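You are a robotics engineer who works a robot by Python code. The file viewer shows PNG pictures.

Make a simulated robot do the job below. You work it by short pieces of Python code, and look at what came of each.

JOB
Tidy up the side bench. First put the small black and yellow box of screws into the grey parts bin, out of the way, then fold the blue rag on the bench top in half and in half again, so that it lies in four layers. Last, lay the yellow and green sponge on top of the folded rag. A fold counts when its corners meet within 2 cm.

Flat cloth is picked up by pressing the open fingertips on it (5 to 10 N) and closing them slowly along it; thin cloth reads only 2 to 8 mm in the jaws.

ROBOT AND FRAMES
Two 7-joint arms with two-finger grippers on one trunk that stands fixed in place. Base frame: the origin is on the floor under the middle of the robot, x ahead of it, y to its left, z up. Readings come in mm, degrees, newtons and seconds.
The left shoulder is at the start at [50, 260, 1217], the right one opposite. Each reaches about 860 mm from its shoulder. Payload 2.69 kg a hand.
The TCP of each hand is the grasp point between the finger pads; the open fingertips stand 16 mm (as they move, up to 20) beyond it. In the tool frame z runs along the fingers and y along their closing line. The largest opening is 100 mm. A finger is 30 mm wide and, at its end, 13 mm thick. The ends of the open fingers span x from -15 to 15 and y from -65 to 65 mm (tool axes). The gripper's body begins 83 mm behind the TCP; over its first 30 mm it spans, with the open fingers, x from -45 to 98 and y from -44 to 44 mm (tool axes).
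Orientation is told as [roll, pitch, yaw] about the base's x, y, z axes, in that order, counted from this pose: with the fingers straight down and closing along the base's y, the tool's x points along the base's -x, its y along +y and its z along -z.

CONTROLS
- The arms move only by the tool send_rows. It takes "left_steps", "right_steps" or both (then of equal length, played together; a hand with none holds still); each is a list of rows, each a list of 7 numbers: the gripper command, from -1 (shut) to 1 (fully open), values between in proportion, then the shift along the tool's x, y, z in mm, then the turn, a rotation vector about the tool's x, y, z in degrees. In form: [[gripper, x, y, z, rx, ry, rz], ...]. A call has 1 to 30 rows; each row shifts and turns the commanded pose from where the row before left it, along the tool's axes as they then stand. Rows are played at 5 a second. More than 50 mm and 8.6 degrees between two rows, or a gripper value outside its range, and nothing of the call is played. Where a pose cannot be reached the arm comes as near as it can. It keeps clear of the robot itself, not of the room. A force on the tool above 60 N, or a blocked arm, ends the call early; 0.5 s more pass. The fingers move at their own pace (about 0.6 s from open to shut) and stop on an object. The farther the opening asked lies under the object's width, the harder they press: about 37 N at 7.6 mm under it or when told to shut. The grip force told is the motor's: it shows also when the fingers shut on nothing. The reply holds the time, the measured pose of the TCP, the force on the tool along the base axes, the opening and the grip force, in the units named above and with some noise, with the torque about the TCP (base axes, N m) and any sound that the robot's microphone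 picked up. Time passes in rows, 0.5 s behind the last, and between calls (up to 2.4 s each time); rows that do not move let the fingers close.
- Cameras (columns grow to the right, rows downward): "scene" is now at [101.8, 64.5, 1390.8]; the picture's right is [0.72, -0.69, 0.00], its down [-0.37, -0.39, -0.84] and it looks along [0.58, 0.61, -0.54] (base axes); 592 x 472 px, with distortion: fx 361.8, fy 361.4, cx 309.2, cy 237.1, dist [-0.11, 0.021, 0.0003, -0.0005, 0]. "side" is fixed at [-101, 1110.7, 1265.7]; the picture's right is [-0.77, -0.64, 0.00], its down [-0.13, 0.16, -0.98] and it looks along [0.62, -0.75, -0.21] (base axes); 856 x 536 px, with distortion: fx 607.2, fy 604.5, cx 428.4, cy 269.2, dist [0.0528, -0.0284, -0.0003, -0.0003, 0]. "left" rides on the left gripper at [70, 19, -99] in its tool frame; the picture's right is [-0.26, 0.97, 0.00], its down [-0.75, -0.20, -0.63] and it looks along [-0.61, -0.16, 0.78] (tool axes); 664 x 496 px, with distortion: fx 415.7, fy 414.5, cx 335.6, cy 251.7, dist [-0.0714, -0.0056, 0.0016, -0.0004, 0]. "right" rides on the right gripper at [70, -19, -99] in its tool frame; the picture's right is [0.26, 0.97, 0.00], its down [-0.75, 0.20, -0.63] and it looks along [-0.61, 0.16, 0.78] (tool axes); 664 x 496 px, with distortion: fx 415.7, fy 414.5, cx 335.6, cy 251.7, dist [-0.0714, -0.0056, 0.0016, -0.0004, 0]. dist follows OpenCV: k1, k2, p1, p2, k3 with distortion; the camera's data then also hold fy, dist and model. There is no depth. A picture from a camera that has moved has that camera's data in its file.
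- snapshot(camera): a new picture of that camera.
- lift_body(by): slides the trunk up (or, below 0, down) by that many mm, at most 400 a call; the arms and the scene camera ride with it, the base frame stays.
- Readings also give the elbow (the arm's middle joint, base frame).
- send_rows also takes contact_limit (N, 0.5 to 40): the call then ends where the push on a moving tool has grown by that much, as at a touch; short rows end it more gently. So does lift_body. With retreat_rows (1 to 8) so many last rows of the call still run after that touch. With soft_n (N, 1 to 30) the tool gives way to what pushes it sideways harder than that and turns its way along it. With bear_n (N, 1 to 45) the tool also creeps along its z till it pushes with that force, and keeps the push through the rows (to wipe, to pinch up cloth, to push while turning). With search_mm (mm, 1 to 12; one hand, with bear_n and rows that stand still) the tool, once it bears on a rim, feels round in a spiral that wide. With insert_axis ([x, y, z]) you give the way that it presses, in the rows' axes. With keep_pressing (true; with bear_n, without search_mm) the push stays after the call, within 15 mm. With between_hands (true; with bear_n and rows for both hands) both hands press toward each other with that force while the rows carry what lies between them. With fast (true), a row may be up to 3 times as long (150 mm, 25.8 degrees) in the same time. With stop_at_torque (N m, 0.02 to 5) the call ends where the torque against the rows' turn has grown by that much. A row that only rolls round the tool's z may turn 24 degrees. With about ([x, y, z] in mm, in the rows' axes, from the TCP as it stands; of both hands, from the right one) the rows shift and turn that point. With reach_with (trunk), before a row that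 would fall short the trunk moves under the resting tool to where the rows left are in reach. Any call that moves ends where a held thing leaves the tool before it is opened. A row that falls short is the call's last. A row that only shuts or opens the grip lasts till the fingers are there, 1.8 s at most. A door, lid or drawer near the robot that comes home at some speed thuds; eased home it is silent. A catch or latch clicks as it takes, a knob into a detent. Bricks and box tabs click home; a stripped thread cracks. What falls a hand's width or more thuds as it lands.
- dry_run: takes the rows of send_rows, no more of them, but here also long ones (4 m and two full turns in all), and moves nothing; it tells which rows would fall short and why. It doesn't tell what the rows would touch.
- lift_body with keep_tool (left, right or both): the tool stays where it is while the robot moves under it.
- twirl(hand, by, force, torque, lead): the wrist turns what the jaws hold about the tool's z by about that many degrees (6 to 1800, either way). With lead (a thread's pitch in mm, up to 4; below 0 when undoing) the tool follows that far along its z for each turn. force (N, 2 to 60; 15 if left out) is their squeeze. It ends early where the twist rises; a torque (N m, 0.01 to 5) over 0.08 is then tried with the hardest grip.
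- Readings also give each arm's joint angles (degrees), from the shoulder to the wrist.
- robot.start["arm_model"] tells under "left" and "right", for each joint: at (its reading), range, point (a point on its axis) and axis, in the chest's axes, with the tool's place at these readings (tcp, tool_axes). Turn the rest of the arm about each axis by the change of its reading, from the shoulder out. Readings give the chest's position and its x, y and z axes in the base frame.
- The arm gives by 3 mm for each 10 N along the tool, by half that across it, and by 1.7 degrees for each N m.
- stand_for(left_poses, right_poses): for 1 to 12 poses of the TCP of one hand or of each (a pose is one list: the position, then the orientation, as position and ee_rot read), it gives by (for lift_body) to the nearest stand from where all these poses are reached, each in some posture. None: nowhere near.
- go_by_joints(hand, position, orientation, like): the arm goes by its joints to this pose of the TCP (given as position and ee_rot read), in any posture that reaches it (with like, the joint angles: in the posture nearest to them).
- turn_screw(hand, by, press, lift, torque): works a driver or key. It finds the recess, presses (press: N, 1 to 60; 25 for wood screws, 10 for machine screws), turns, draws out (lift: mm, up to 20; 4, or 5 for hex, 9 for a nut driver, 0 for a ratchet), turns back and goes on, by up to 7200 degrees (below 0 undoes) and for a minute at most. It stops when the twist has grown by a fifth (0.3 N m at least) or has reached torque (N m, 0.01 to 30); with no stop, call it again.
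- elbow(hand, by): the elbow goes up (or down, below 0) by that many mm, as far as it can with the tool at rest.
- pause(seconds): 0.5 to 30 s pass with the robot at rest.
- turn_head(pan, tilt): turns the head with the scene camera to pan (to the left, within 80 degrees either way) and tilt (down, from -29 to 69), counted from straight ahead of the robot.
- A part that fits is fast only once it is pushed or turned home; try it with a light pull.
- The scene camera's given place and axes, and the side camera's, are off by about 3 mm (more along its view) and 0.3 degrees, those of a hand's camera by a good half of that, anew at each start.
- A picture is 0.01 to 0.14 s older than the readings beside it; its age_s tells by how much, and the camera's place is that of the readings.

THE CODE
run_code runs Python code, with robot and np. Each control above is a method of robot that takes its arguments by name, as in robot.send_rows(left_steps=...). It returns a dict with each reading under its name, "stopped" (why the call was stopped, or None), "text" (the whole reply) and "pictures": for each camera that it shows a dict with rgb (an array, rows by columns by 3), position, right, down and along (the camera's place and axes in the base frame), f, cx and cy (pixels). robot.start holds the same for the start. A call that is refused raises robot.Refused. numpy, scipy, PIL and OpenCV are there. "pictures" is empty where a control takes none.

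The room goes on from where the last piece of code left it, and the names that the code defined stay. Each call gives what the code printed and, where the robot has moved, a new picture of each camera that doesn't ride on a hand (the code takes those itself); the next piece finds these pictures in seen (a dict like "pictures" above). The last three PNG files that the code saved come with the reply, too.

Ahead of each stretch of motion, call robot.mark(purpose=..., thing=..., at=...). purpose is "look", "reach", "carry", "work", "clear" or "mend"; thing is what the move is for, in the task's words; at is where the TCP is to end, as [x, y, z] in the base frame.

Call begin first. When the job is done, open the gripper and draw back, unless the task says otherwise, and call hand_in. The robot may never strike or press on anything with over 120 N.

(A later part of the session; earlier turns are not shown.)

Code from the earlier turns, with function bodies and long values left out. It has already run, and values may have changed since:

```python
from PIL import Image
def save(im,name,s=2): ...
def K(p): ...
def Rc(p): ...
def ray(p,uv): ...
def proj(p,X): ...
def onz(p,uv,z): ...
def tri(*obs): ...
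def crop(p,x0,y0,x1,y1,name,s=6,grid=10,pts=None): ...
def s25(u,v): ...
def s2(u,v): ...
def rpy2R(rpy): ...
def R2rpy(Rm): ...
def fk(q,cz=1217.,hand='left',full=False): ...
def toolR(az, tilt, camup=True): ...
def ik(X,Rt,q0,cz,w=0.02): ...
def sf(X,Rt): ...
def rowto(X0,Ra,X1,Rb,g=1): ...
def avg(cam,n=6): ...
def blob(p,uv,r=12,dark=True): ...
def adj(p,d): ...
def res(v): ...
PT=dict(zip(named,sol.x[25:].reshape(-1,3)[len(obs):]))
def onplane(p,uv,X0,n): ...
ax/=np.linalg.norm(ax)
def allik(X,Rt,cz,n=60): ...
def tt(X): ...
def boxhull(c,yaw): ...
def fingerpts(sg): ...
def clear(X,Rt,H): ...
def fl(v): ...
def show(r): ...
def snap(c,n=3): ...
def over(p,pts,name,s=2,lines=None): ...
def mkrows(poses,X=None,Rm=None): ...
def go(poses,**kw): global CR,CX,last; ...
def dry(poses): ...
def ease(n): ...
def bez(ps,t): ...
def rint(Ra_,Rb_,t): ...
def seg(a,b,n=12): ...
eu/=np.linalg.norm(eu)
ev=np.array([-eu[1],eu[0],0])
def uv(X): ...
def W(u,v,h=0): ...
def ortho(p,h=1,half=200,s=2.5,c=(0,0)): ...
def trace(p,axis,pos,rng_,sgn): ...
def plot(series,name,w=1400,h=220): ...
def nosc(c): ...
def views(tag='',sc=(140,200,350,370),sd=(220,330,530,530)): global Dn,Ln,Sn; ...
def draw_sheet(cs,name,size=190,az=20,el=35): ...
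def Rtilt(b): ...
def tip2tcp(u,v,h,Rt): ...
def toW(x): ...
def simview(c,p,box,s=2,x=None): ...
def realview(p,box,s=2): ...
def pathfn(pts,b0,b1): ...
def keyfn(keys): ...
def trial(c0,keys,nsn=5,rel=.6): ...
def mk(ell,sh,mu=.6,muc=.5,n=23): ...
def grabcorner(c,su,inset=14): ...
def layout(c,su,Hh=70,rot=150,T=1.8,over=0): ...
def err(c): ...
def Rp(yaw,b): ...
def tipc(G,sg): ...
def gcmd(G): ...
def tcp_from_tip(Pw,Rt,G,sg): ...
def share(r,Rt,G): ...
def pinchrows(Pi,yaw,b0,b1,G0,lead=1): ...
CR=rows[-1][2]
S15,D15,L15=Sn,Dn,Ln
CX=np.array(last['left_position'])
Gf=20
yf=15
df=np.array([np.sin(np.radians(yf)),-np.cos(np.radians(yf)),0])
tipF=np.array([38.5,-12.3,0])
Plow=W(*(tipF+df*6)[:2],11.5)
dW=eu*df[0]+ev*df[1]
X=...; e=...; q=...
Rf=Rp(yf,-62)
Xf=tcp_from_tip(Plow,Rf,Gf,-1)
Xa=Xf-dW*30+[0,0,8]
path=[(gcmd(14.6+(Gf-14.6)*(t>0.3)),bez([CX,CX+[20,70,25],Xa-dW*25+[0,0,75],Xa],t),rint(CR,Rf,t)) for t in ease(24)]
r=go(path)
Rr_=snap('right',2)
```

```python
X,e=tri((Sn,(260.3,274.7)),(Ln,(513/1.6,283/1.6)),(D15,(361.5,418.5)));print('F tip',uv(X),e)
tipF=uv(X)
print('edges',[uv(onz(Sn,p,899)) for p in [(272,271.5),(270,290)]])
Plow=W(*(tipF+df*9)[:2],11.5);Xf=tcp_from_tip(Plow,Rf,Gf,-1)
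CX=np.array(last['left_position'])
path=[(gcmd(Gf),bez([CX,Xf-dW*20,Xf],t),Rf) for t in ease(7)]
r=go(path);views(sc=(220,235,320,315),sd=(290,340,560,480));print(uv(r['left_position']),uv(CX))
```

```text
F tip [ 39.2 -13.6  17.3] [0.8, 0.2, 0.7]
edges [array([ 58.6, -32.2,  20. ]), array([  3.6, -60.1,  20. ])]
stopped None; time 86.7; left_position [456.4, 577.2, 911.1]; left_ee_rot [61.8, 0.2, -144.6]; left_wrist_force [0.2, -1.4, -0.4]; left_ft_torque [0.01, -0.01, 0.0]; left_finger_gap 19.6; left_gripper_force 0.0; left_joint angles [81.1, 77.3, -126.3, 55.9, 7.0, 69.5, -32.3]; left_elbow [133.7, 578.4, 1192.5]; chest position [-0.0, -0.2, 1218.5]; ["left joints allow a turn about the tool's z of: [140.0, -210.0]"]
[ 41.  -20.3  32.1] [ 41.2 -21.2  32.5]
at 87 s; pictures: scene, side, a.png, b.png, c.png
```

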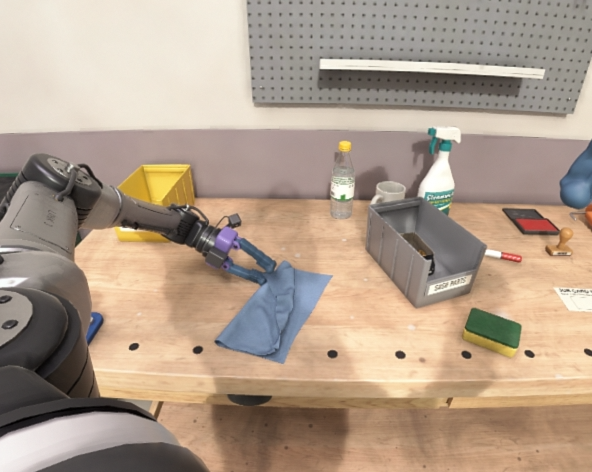

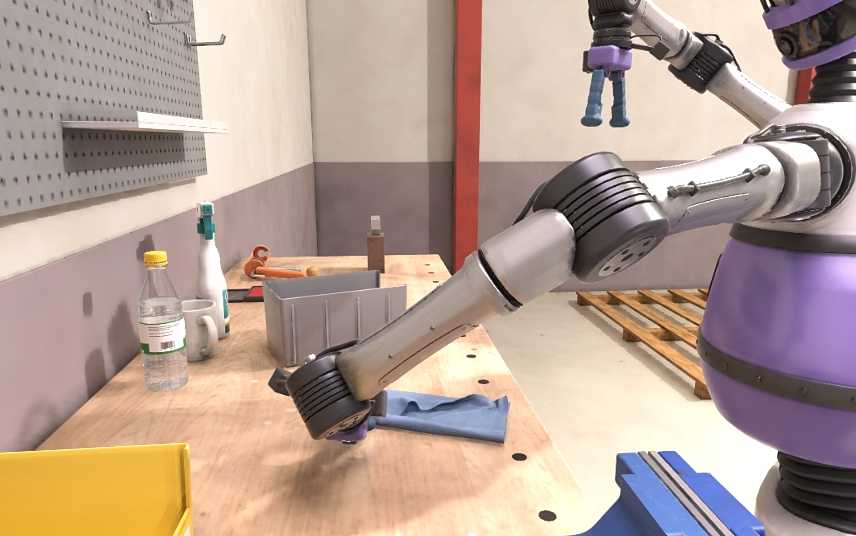

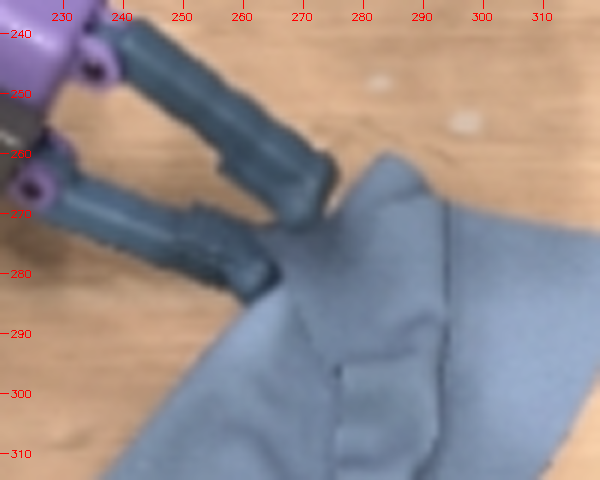

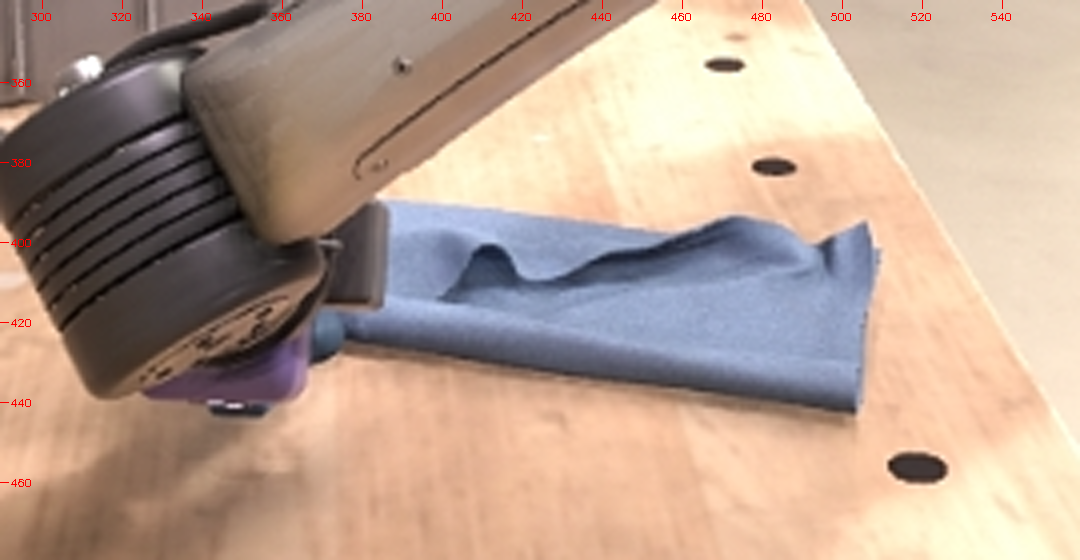

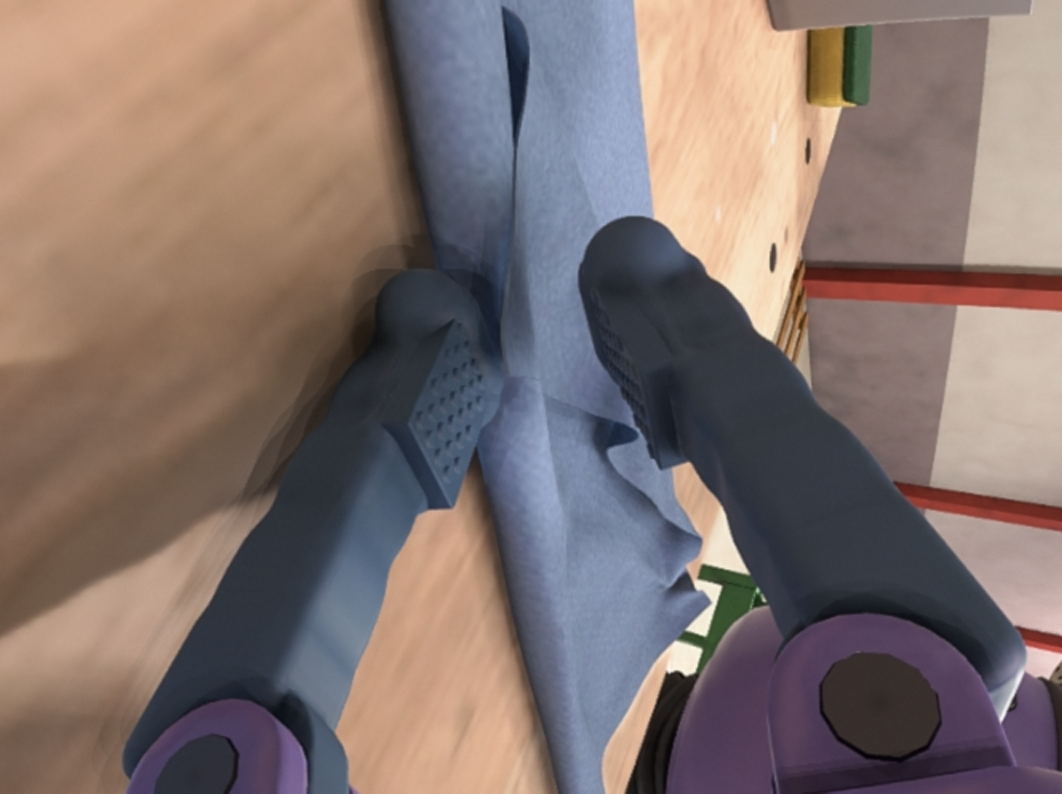

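```python
Sn=snap('scene',8);Ln=snap('left',4)
Xm_=np.array(last['left_position']);Rm_=rpy2R(last['left_ee_rot'])
crop(Sn,245,255,290,295,'a.png',22,grid=5);crop(Ln,260,150,400,290,'b.png',7)
o,d=ray(Ln,(505/1.6,376/1.6))
for t in np.arange(110,150,5):
    X=o+d*t;print(t,uv(X),Rm_.T@(X-Xm_),proj(Sn,X))
```

```text
110 [47.7 -5.3 33.7] [ 10.3  -4.6 -12. ] [[258.5 265.9]]
115 [45.7 -9.  31. ] [ 7.5 -5.6 -8. ] [[259.6 267.9]]
120 [ 43.8 -12.7  28.2] [ 4.7 -6.6 -4. ] [[260.6 269.8]]
125 [ 41.9 -16.3  25.4] [ 1.9 -7.6  0. ] [[261.7 271.8]]
130 [ 39.9 -20.   22.6] [-1.  -8.6  4. ] [[262.7 273.8]]
135 [ 38.  -23.7  19.8] [-3.8 -9.6  8. ] [[263.8 275.7]]
140 [ 36.1 -27.4  17. ] [ -6.6 -10.6  12. ] [[264.8 277.7]]
145 [ 34.1 -31.   14.2] [ -9.4 -11.6  16. ] [[265.9 279.7]]
at 87 s; pictures: a.png, b.png
```

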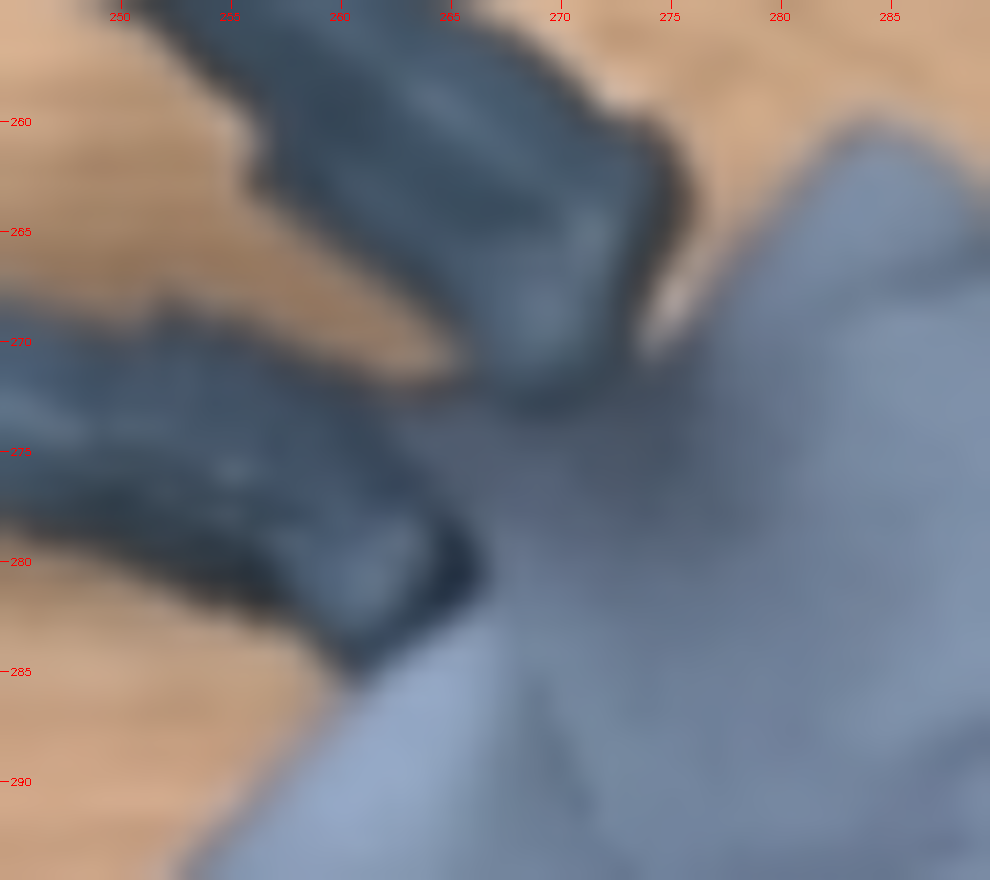

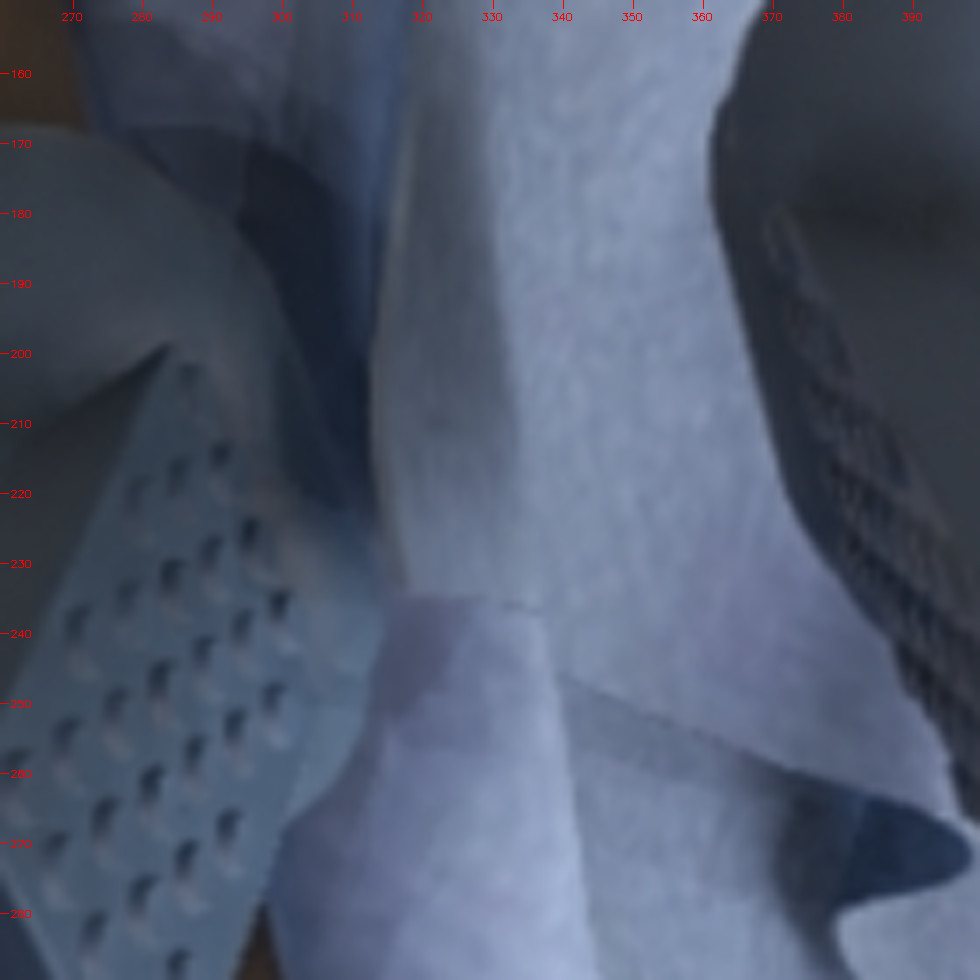

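```python
X1=CX+[0,0,9]+dW*8
path=[(gcmd(Gf),bez([CX,CX+[0,0,9],X1],t),Rf) for t in ease(5)]
r=go(path)
Sn=snap('scene',8);Ln=snap('left',4)
Xm_=np.array(last['left_position']);Rm_=rpy2R(last['left_ee_rot'])
crop(Sn,245,250,290,290,'a.png',22,grid=5);crop(Ln,260,150,400,290,'b.png',7)
```

```text
stopped None; time 88.2; left_position [461.8, 571.9, 920.8]; left_ee_rot [61.8, 0.2, -144.6]; left_wrist_force [-1.1, -0.3, -0.2]; left_ft_torque [0.01, -0.01, -0.04]; left_finger_gap 19.6; left_gripper_force 0.0; left_joint angles [83.3, 78.4, -125.7, 58.4, 4.6, 67.9, -30.2]; left_elbow [131.2, 580.0, 1199.1]; chest position [-0.0, -0.2, 1218.5]; ["left joints allow a turn about the tool's z of: [140.0, -200.0]"]
at 88 s; pictures: scene, side, a.png, b.png
```

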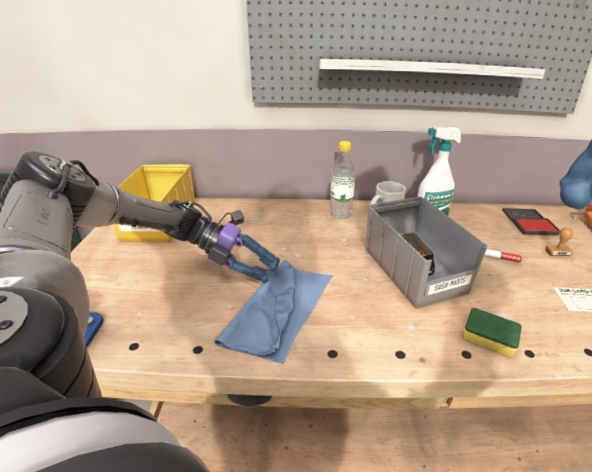

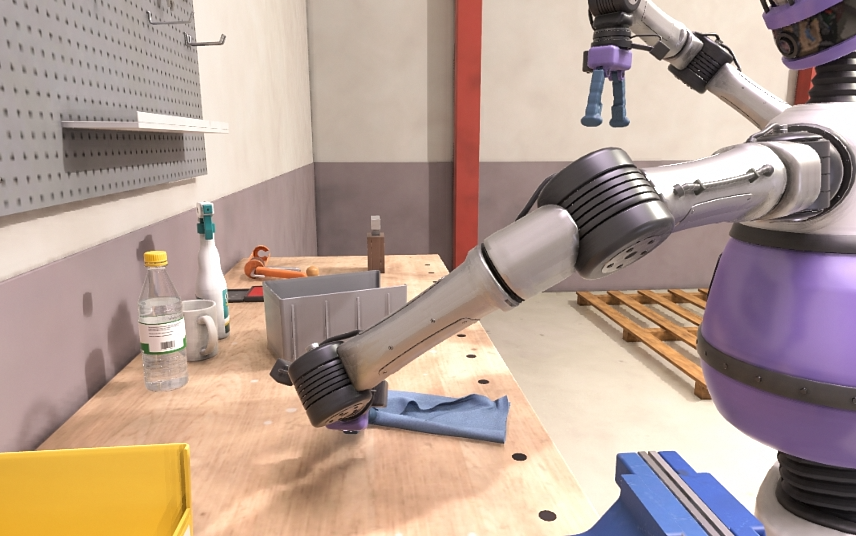

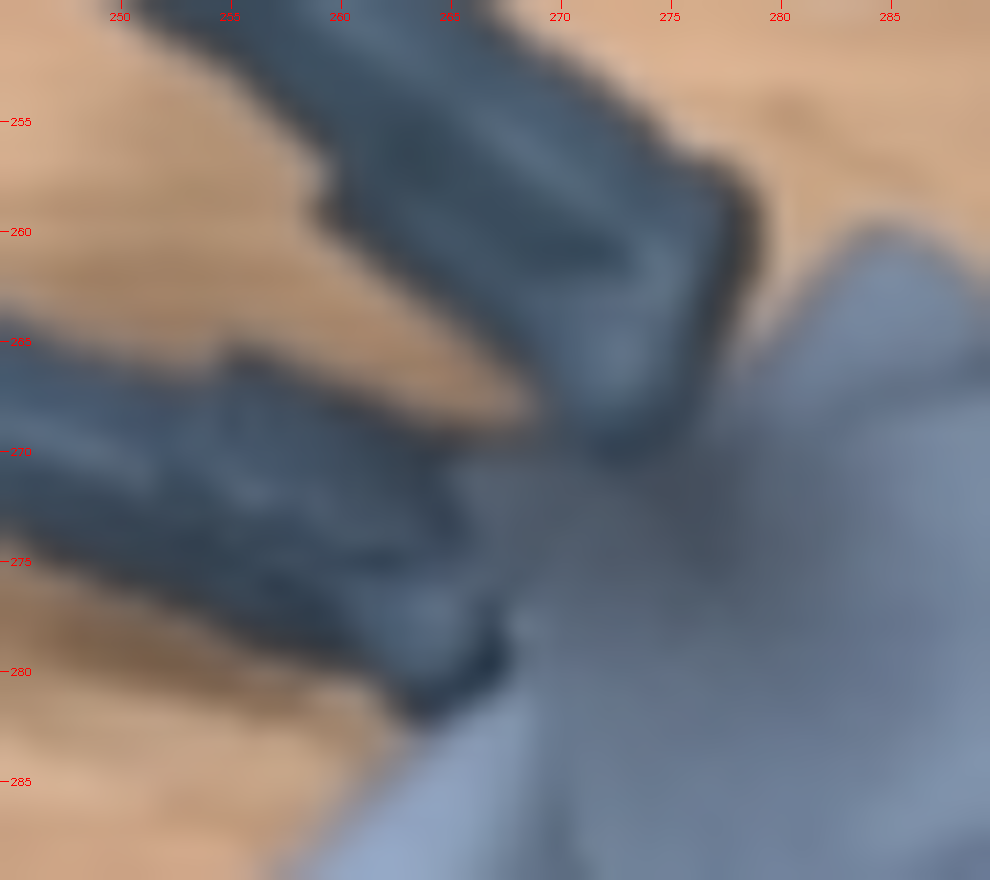

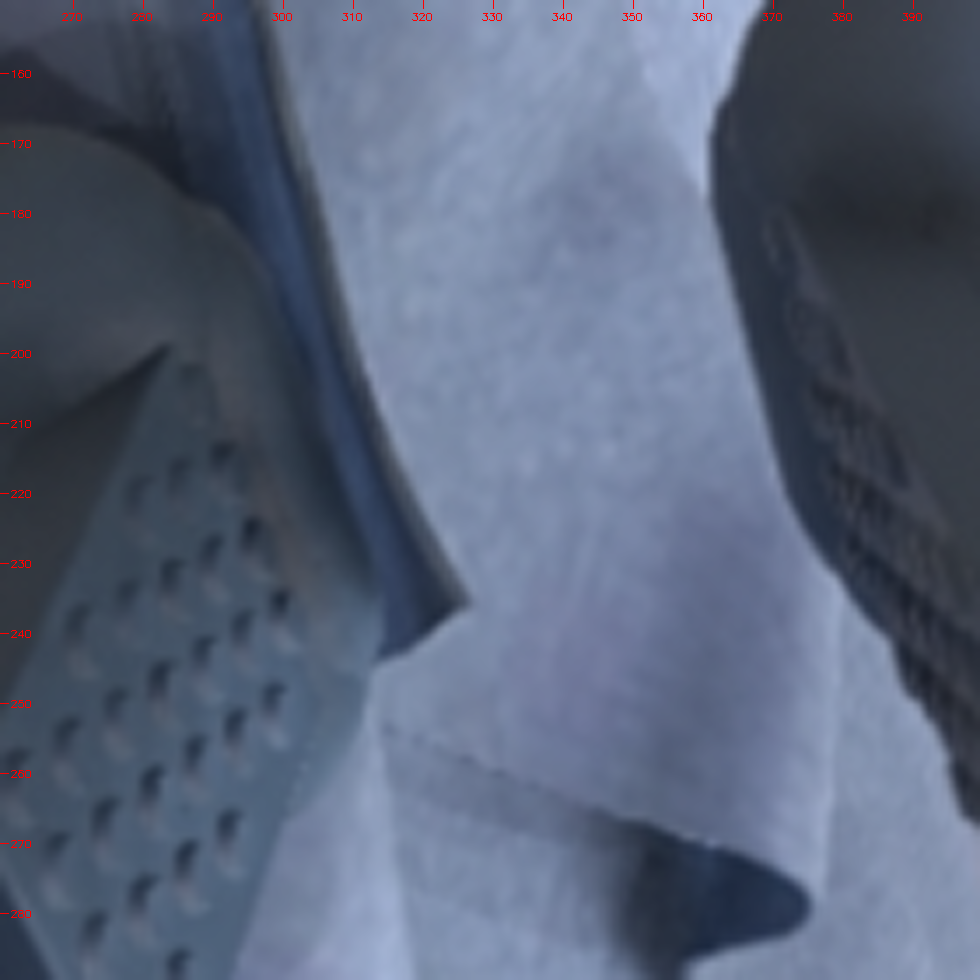

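```python
robot.mark(purpose='work',thing='blue rag (lay the far corner on its mate)',at=fl(W(122,-140,28)))
Pl=CX+Rf@tipc(Gf,-1)
rows=[]
for G in (15,10,5,0,0):
    rows.append((gcmd(G),tcp_from_tip(Pl+[0,0,3*(1-G/20)],Rf,max(G,1),-1),Rf))
r=go(rows)
Sn=snap('scene',8);Ln=snap('left',4)
crop(Sn,245,250,290,290,'a.png',22,grid=5);crop(Ln,260,150,400,290,'b.png',7)
```

```text
stopped None; time 89.5; left_position [459.2, 573.6, 914.3]; left_ee_rot [61.8, 0.2, -144.6]; left_wrist_force [-0.4, -0.1, -0.6]; left_ft_torque [-0.02, 0.0, -0.01]; left_finger_gap 0.8; left_gripper_force 37.2; left_joint angles [81.7, 77.6, -125.6, 57.1, 5.9, 68.5, -31.4]; left_elbow [132.5, 578.8, 1191.0]; chest position [-0.0, -0.2, 1218.5]; ["left joints allow a turn about the tool's z of: [140.0, -200.0]"]
at 90 s; pictures: scene, side, a.png, b.png
```

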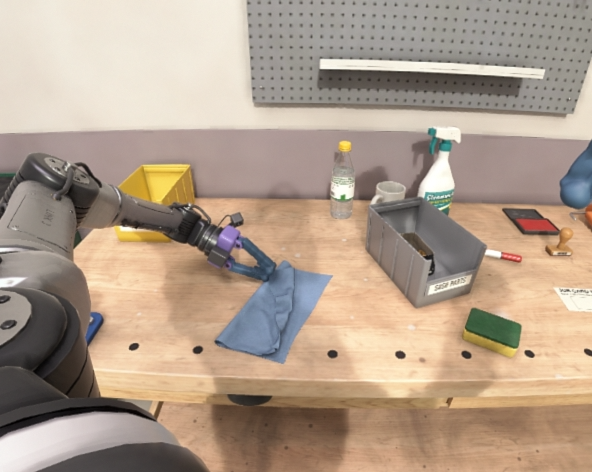

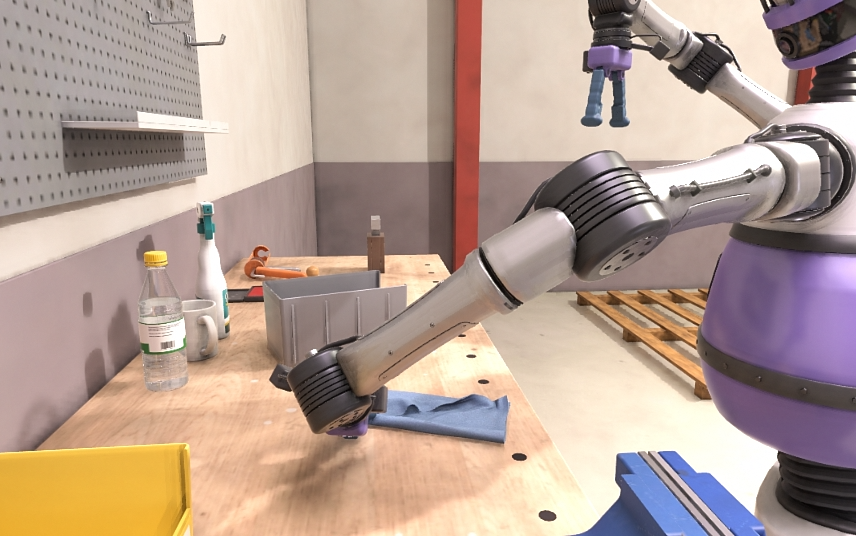

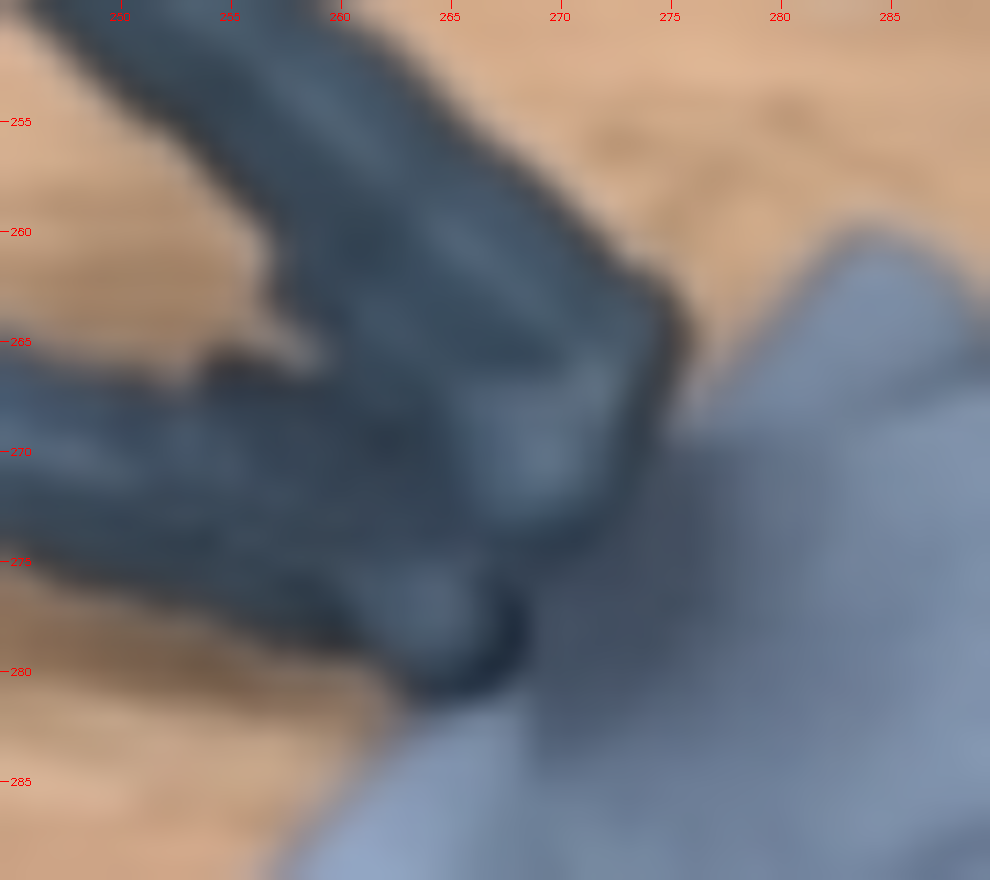

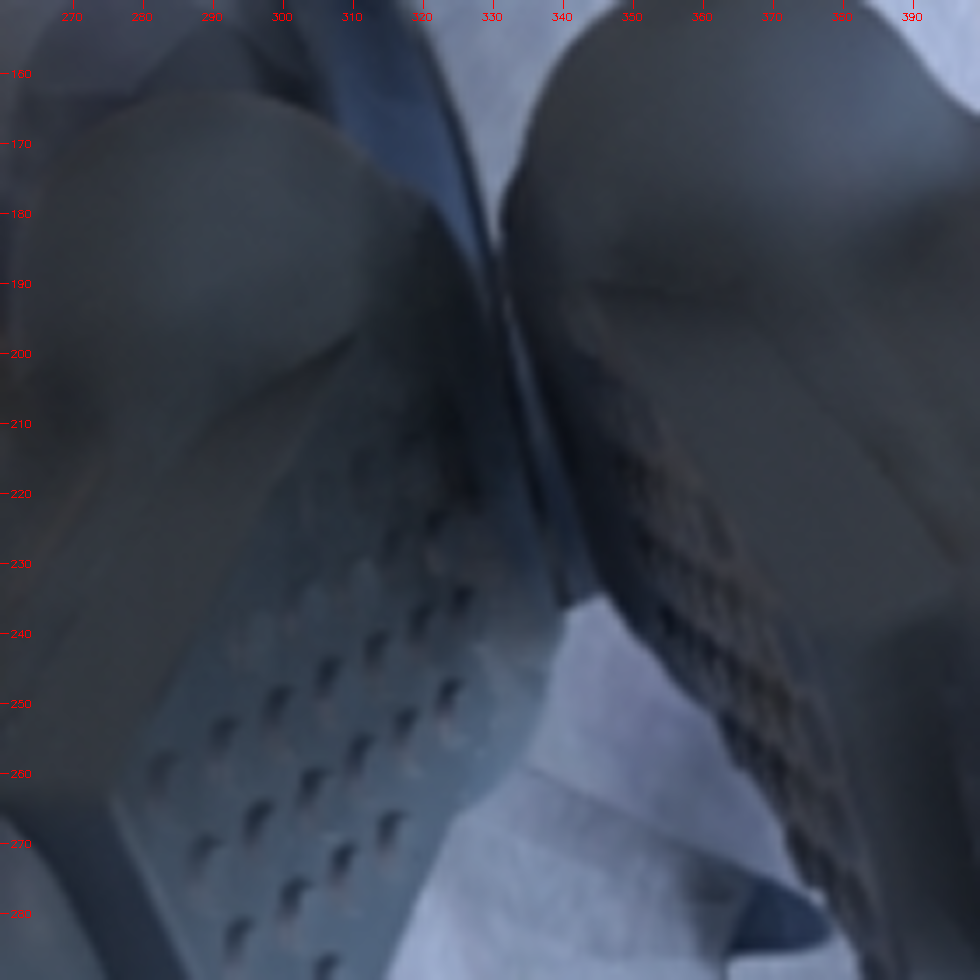

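```python
CX=np.array(last['left_position'])
p1=uv(CX+CR[:,2]*16);print(p1)
pe=np.array([112,-129,26.])
path=[]
for t in ease(20):
    Rt=Rp(yf+(36-yf)*t,-62+86*t);p=bez([p1,p1+[3,-5,42],pe+[-22,30,52],pe],t);path.append((-1,tip2tcp(*p,Rt),Rt))
# clearance of the gripper to the bin's left wall
nW=np.array([-ax[1],ax[0],0]);
gp=np.array([[x,y,z] for x in(-45,45) for y in(-44,44) for z in(-83,-113,-160)]+[[x,y,z] for x in(60,98) for y in(0,44) for z in(-83,-125)])
def binclear(X,Rt):
    P_=gp@Rt.T+X;d=(P_-PT['FL'])@nW;dz=np.maximum(0,P_[:,2]-1004);return np.hypot(np.maximum(d,0),dz).min()
print(min(binclear(X,Rt) for _,X,Rt in path),binclear(tip2tcp(120,-140,14,Rp(36,26)),Rp(36,26)))
dry(path)
r=go(path);views(sc=(190,230,370,380),sd=(290,340,560,480));print(uv(r['left_position']),uv(CX))
```

```text
[ 46.  -38.3  27.8]
31.0326067554436 11.447299840643446
every row is in reach
stopped None; time 96.8; left_position [567.6, 496.5, 919.9]; left_ee_rot [-23.9, 0.2, -123.5]; left_wrist_force [-0.4, 0.3, 0.2]; left_ft_torque [-0.04, 0.01, -0.02]; left_finger_gap 0.8; left_gripper_force 36.7; left_joint angles [90.1, 34.1, -123.7, 38.8, -75.7, 90.0, 58.5]; left_elbow [333.7, 430.7, 1208.3]; chest position [-0.0, -0.3, 1219.0]; ["left joints allow a turn about the tool's z of: [230.0, -110.0]"]
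[ 116.9 -134.8   40.9] [ 115.8 -134.3   40.6]
at 97 s; pictures: scene, side, a.png, b.png, c.png
```

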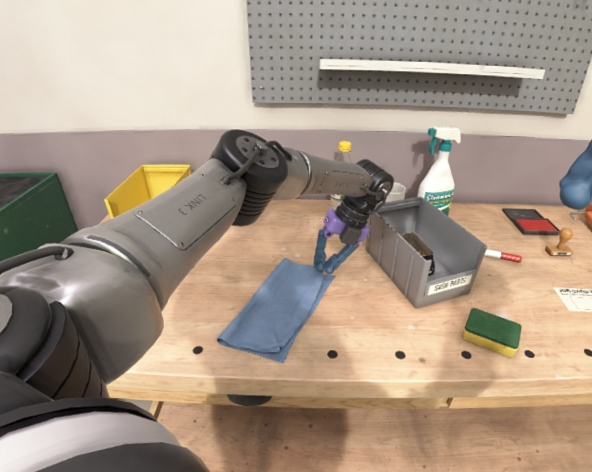

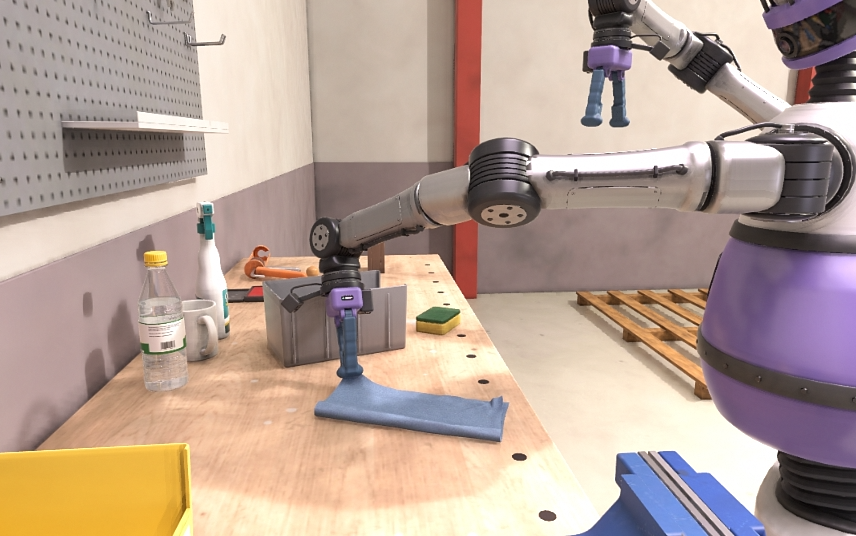

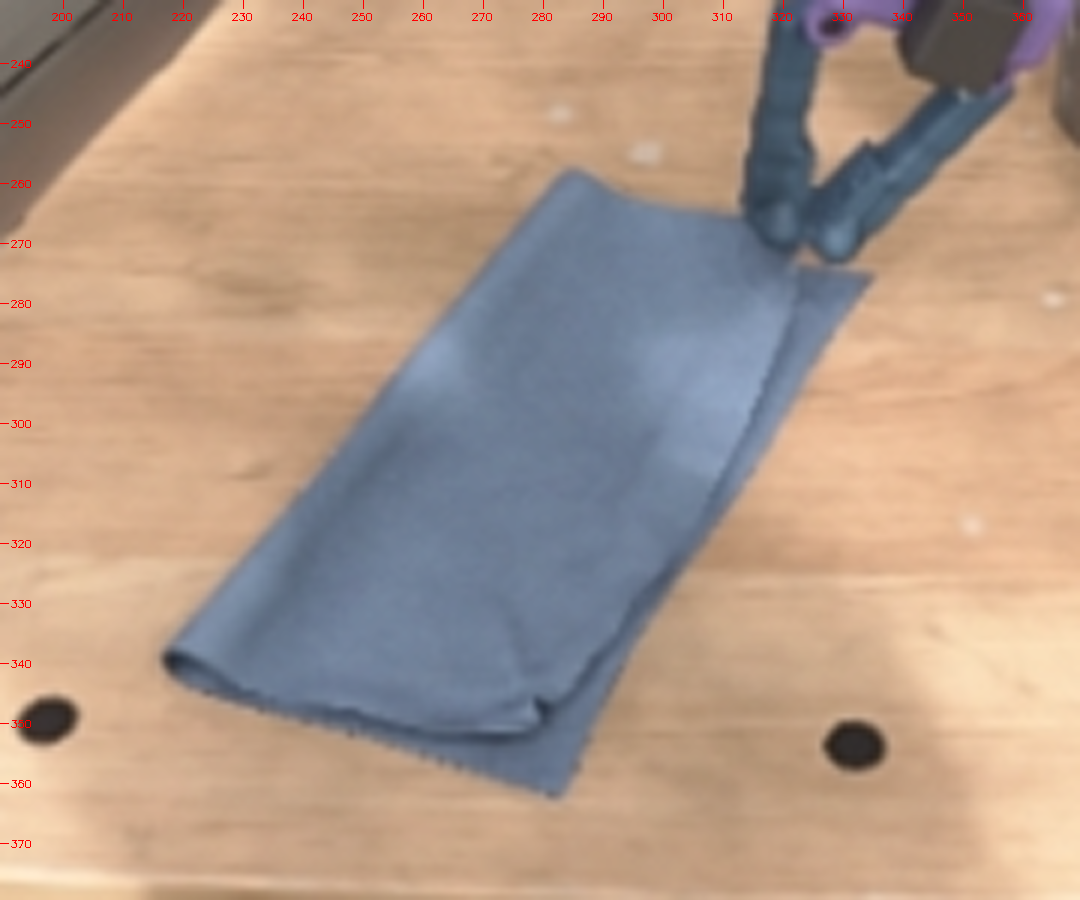

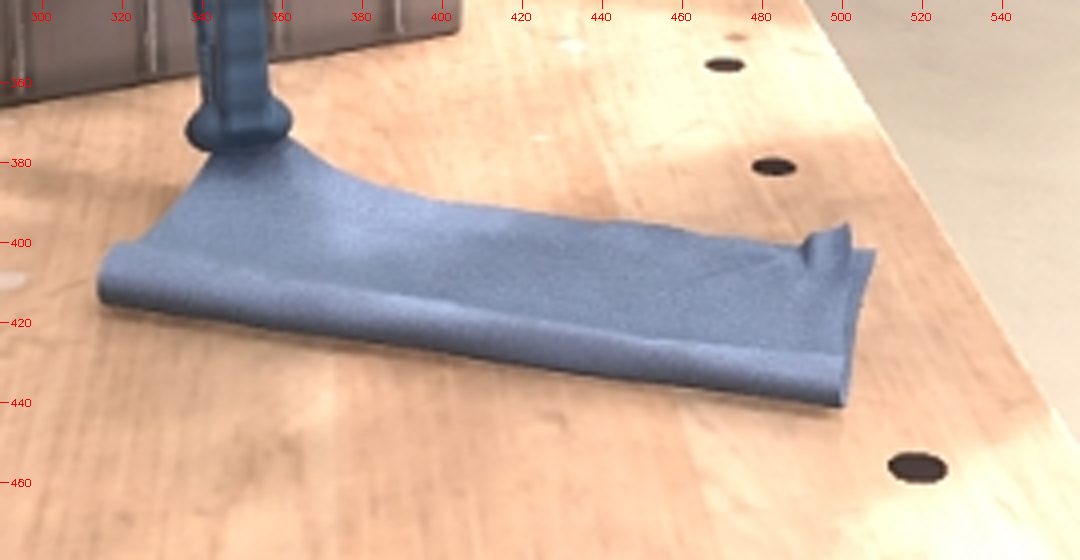

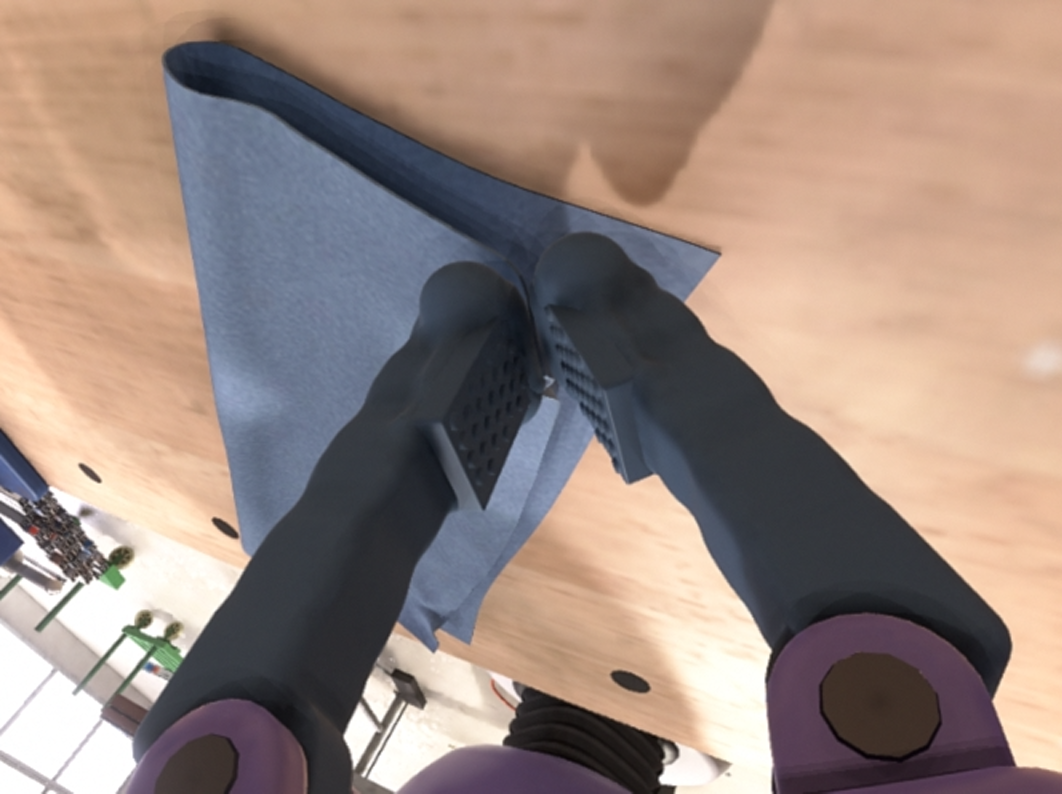

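```python
X,e=tri((Sn,(335.3,275.3)),(Ln,(721/1.6,253/1.6)));print('Rr',uv(X),e)
X,e=tri((Sn,(283,362.5)),(Dn,(508,402)),(Ln,(470/1.6,644/1.6)));print('N',uv(X),e)
X,e=tri((Dn,(501.7,395)),(Ln,(435/1.6,653/1.6)));print('Lf tip',uv(X),e)
X,e=tri((Sn,(284,258.5)),(Dn,(314,410)),(Ln,(164/1.6,60/1.6)));print('fold far',uv(X),e)
X,e=tri((Sn,(216.3,339.3)),(Dn,(501.3,438)),(Ln,(245/1.6,550/1.6)));print('fold near',uv(X),e)
Rr_=snap('right',3)
Image.fromarray(np.hstack([ortho(Sn,s=2.4,half=170,c=(0,-80)),ortho(Rr_,s=2.4,half=170,c=(0,-80))])).save('a.png')
crop(Ln,220,350,330,420,'b.png',8)
```

```text
Rr [ 132.1 -153.1   -0. ] [0.2, 0.2]
N [-130.6 -164.3    1.2] [0.7, 0.1, 0.7]
Lf tip [-123.5 -150.1   16.9] [0.3, 0.3]
fold far [118.3 -26.3  14.3] [2.3, 2.3, 2.1]
fold near [-148.   -36.4   11.3] [1.0, 2.2, 2.0]
at 100 s; pictures: a.png, b.png
```

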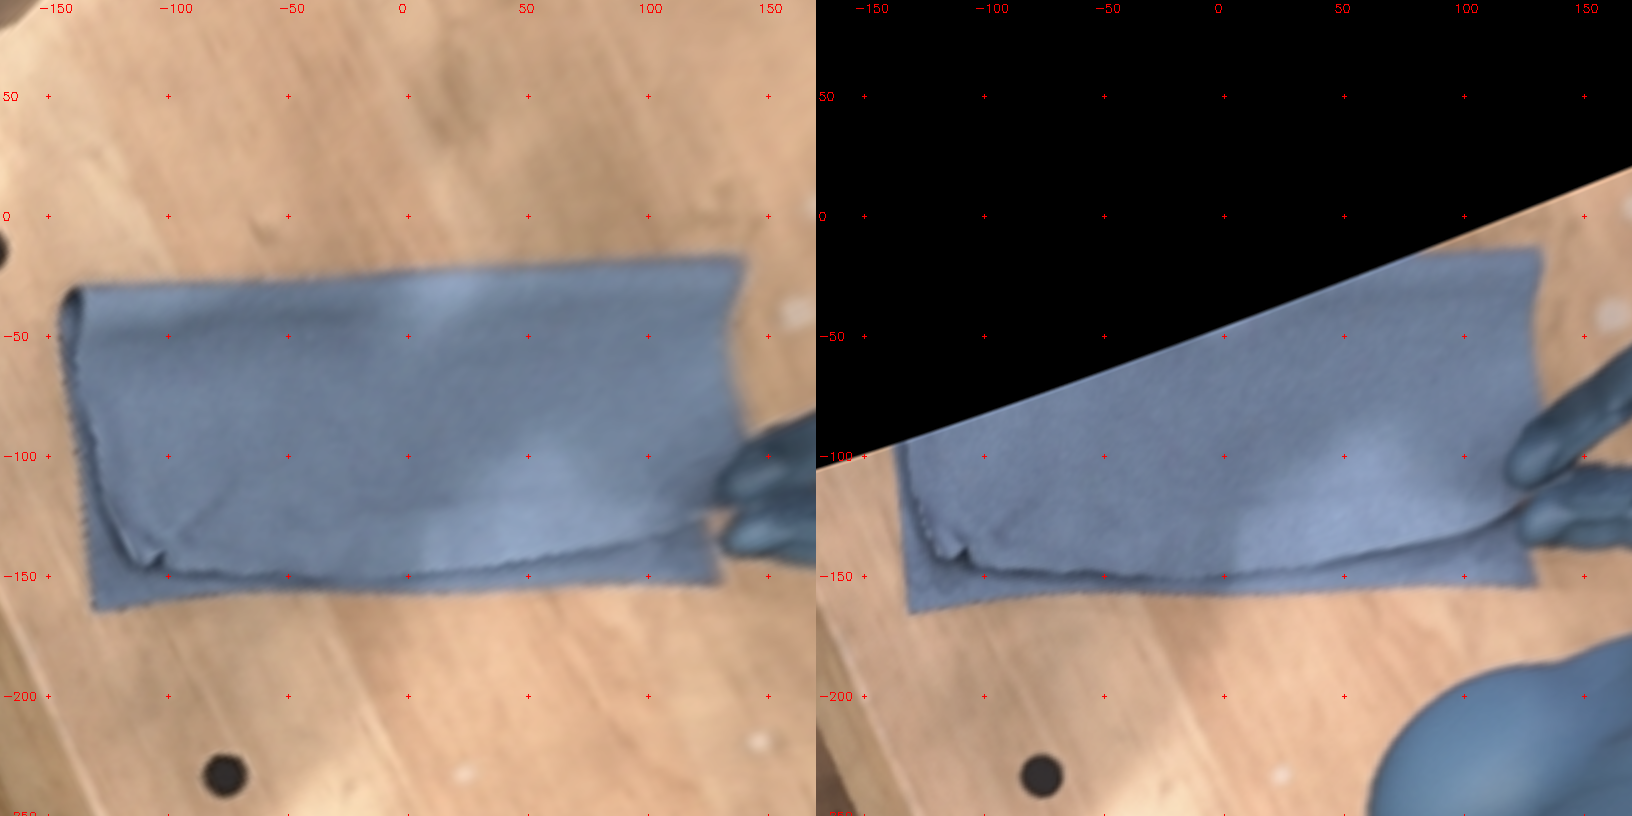

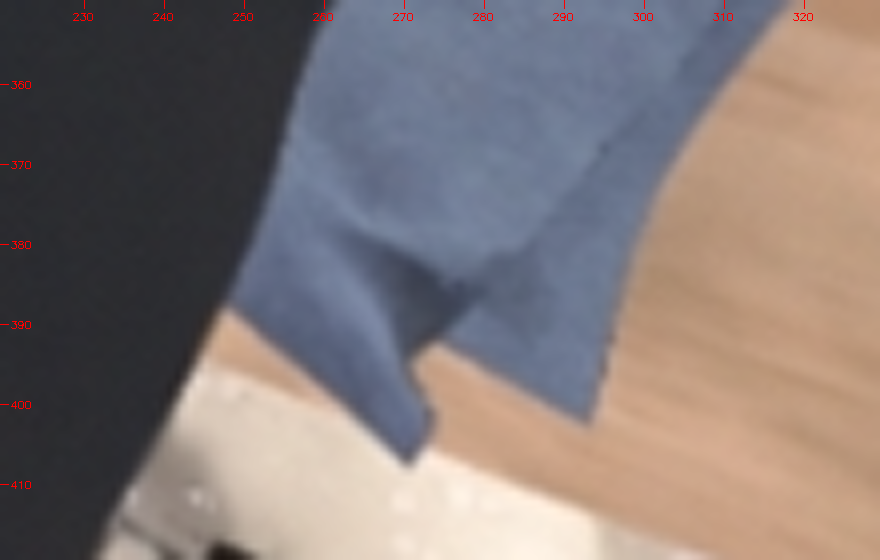

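```python
CX=np.array(last['left_position'])
p1=uv(CX+CR[:,2]*16);p2=p1+[3,-11,-14]
path=[(-1,tip2tcp(*bez([p1,p1+[3,-10,-2],p2],t),CR),CR) for t in ease(5)]
print('clear',binclear(*path[-1][1:]))
r=go(path)
Ln=snap('left',1);Sn=snap('scene',2)
X=onz(Ln,(0,0),880)
robot.mark(purpose='clear',thing='blue rag (far corner)',at=fl(W(130,-155,70)))
out=np.array([.6,-.8,0])
path=[]
Rt=CR;path+=[(-0.87,tip2tcp(*(p2+[0,0,1]),Rt),Rt),(-0.75,tip2tcp(*(p2+[0,0,1]),Rt),Rt)]
for t in ease(9):
    Rt=Rp(36,24-22*min(1,t*1.4));p=bez([p2,p2+out*22+[0,0,-12],p2+out*28+[0,0,-6],p2+out*22+[0,0,42]],t);path.append((-0.75,tip2tcp(*p,Rt),Rt))
    print(p,round(binclear(*path[-1][1:])),end=' | ')
r=go(path);views(sc=(190,230,370,380),sd=(290,340,560,480));print(uv(r['left_position']),uv(CX))
```

```text
clear 17.625234050757367
stopped None; time 103.3; left_position [574.0, 486.7, 904.5]; left_ee_rot [-23.8, 0.1, -123.6]; left_wrist_force [1.3, 0.7, 0.7]; left_ft_torque [-0.02, -0.02, 0.0]; left_finger_gap 0.8; left_gripper_force 36.7; left_joint angles [87.5, 31.2, -123.1, 34.7, -75.2, 89.5, 57.9]; left_elbow [338.2, 420.6, 1195.4]; chest position [-0.0, -0.2, 1219.0]; ["left joints allow a turn about the tool's z of: [230.0, -110.0]"]
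[ 117.3 -142.3   11.1] 17 | [ 120.6 -146.6    8.6] 18 | [ 124.4 -151.7    7. ] 21 | [ 127.7 -156.1    8.4] 28 | [ 129.8 -158.9   14.4] 38 | [ 130.5 -159.9   25. ] 43 | [ 130.2 -159.5   38.1] 45 | [ 129.6 -158.6   49.5] 50 | [ 129.2 -158.2   54.3] 53 | stopped None; time 106.7; left_position [587.0, 477.2, 948.5]; left_ee_rot [-2.0, 0.1, -123.6]; left_wrist_force [0.6, -0.3, -0.6]; left_ft_torque [0.0, 0.05, 0.01]; left_finger_gap 12.4; left_gripper_force 0.2; left_joint angles [96.8, 48.2, -117.0, 58.9, -75.3, 75.6, 64.1]; left_elbow [280.8, 495.3, 1240.4]; chest position [-0.0, -0.2, 1219.0]; ["left joints allow a turn about the tool's z of: [230.0, -110.0]"]
[ 128.3 -159.7   69.5] [ 129.6 -158.6   70.3]
at 107 s; pictures: scene, side, a.png, b.png, c.png
```

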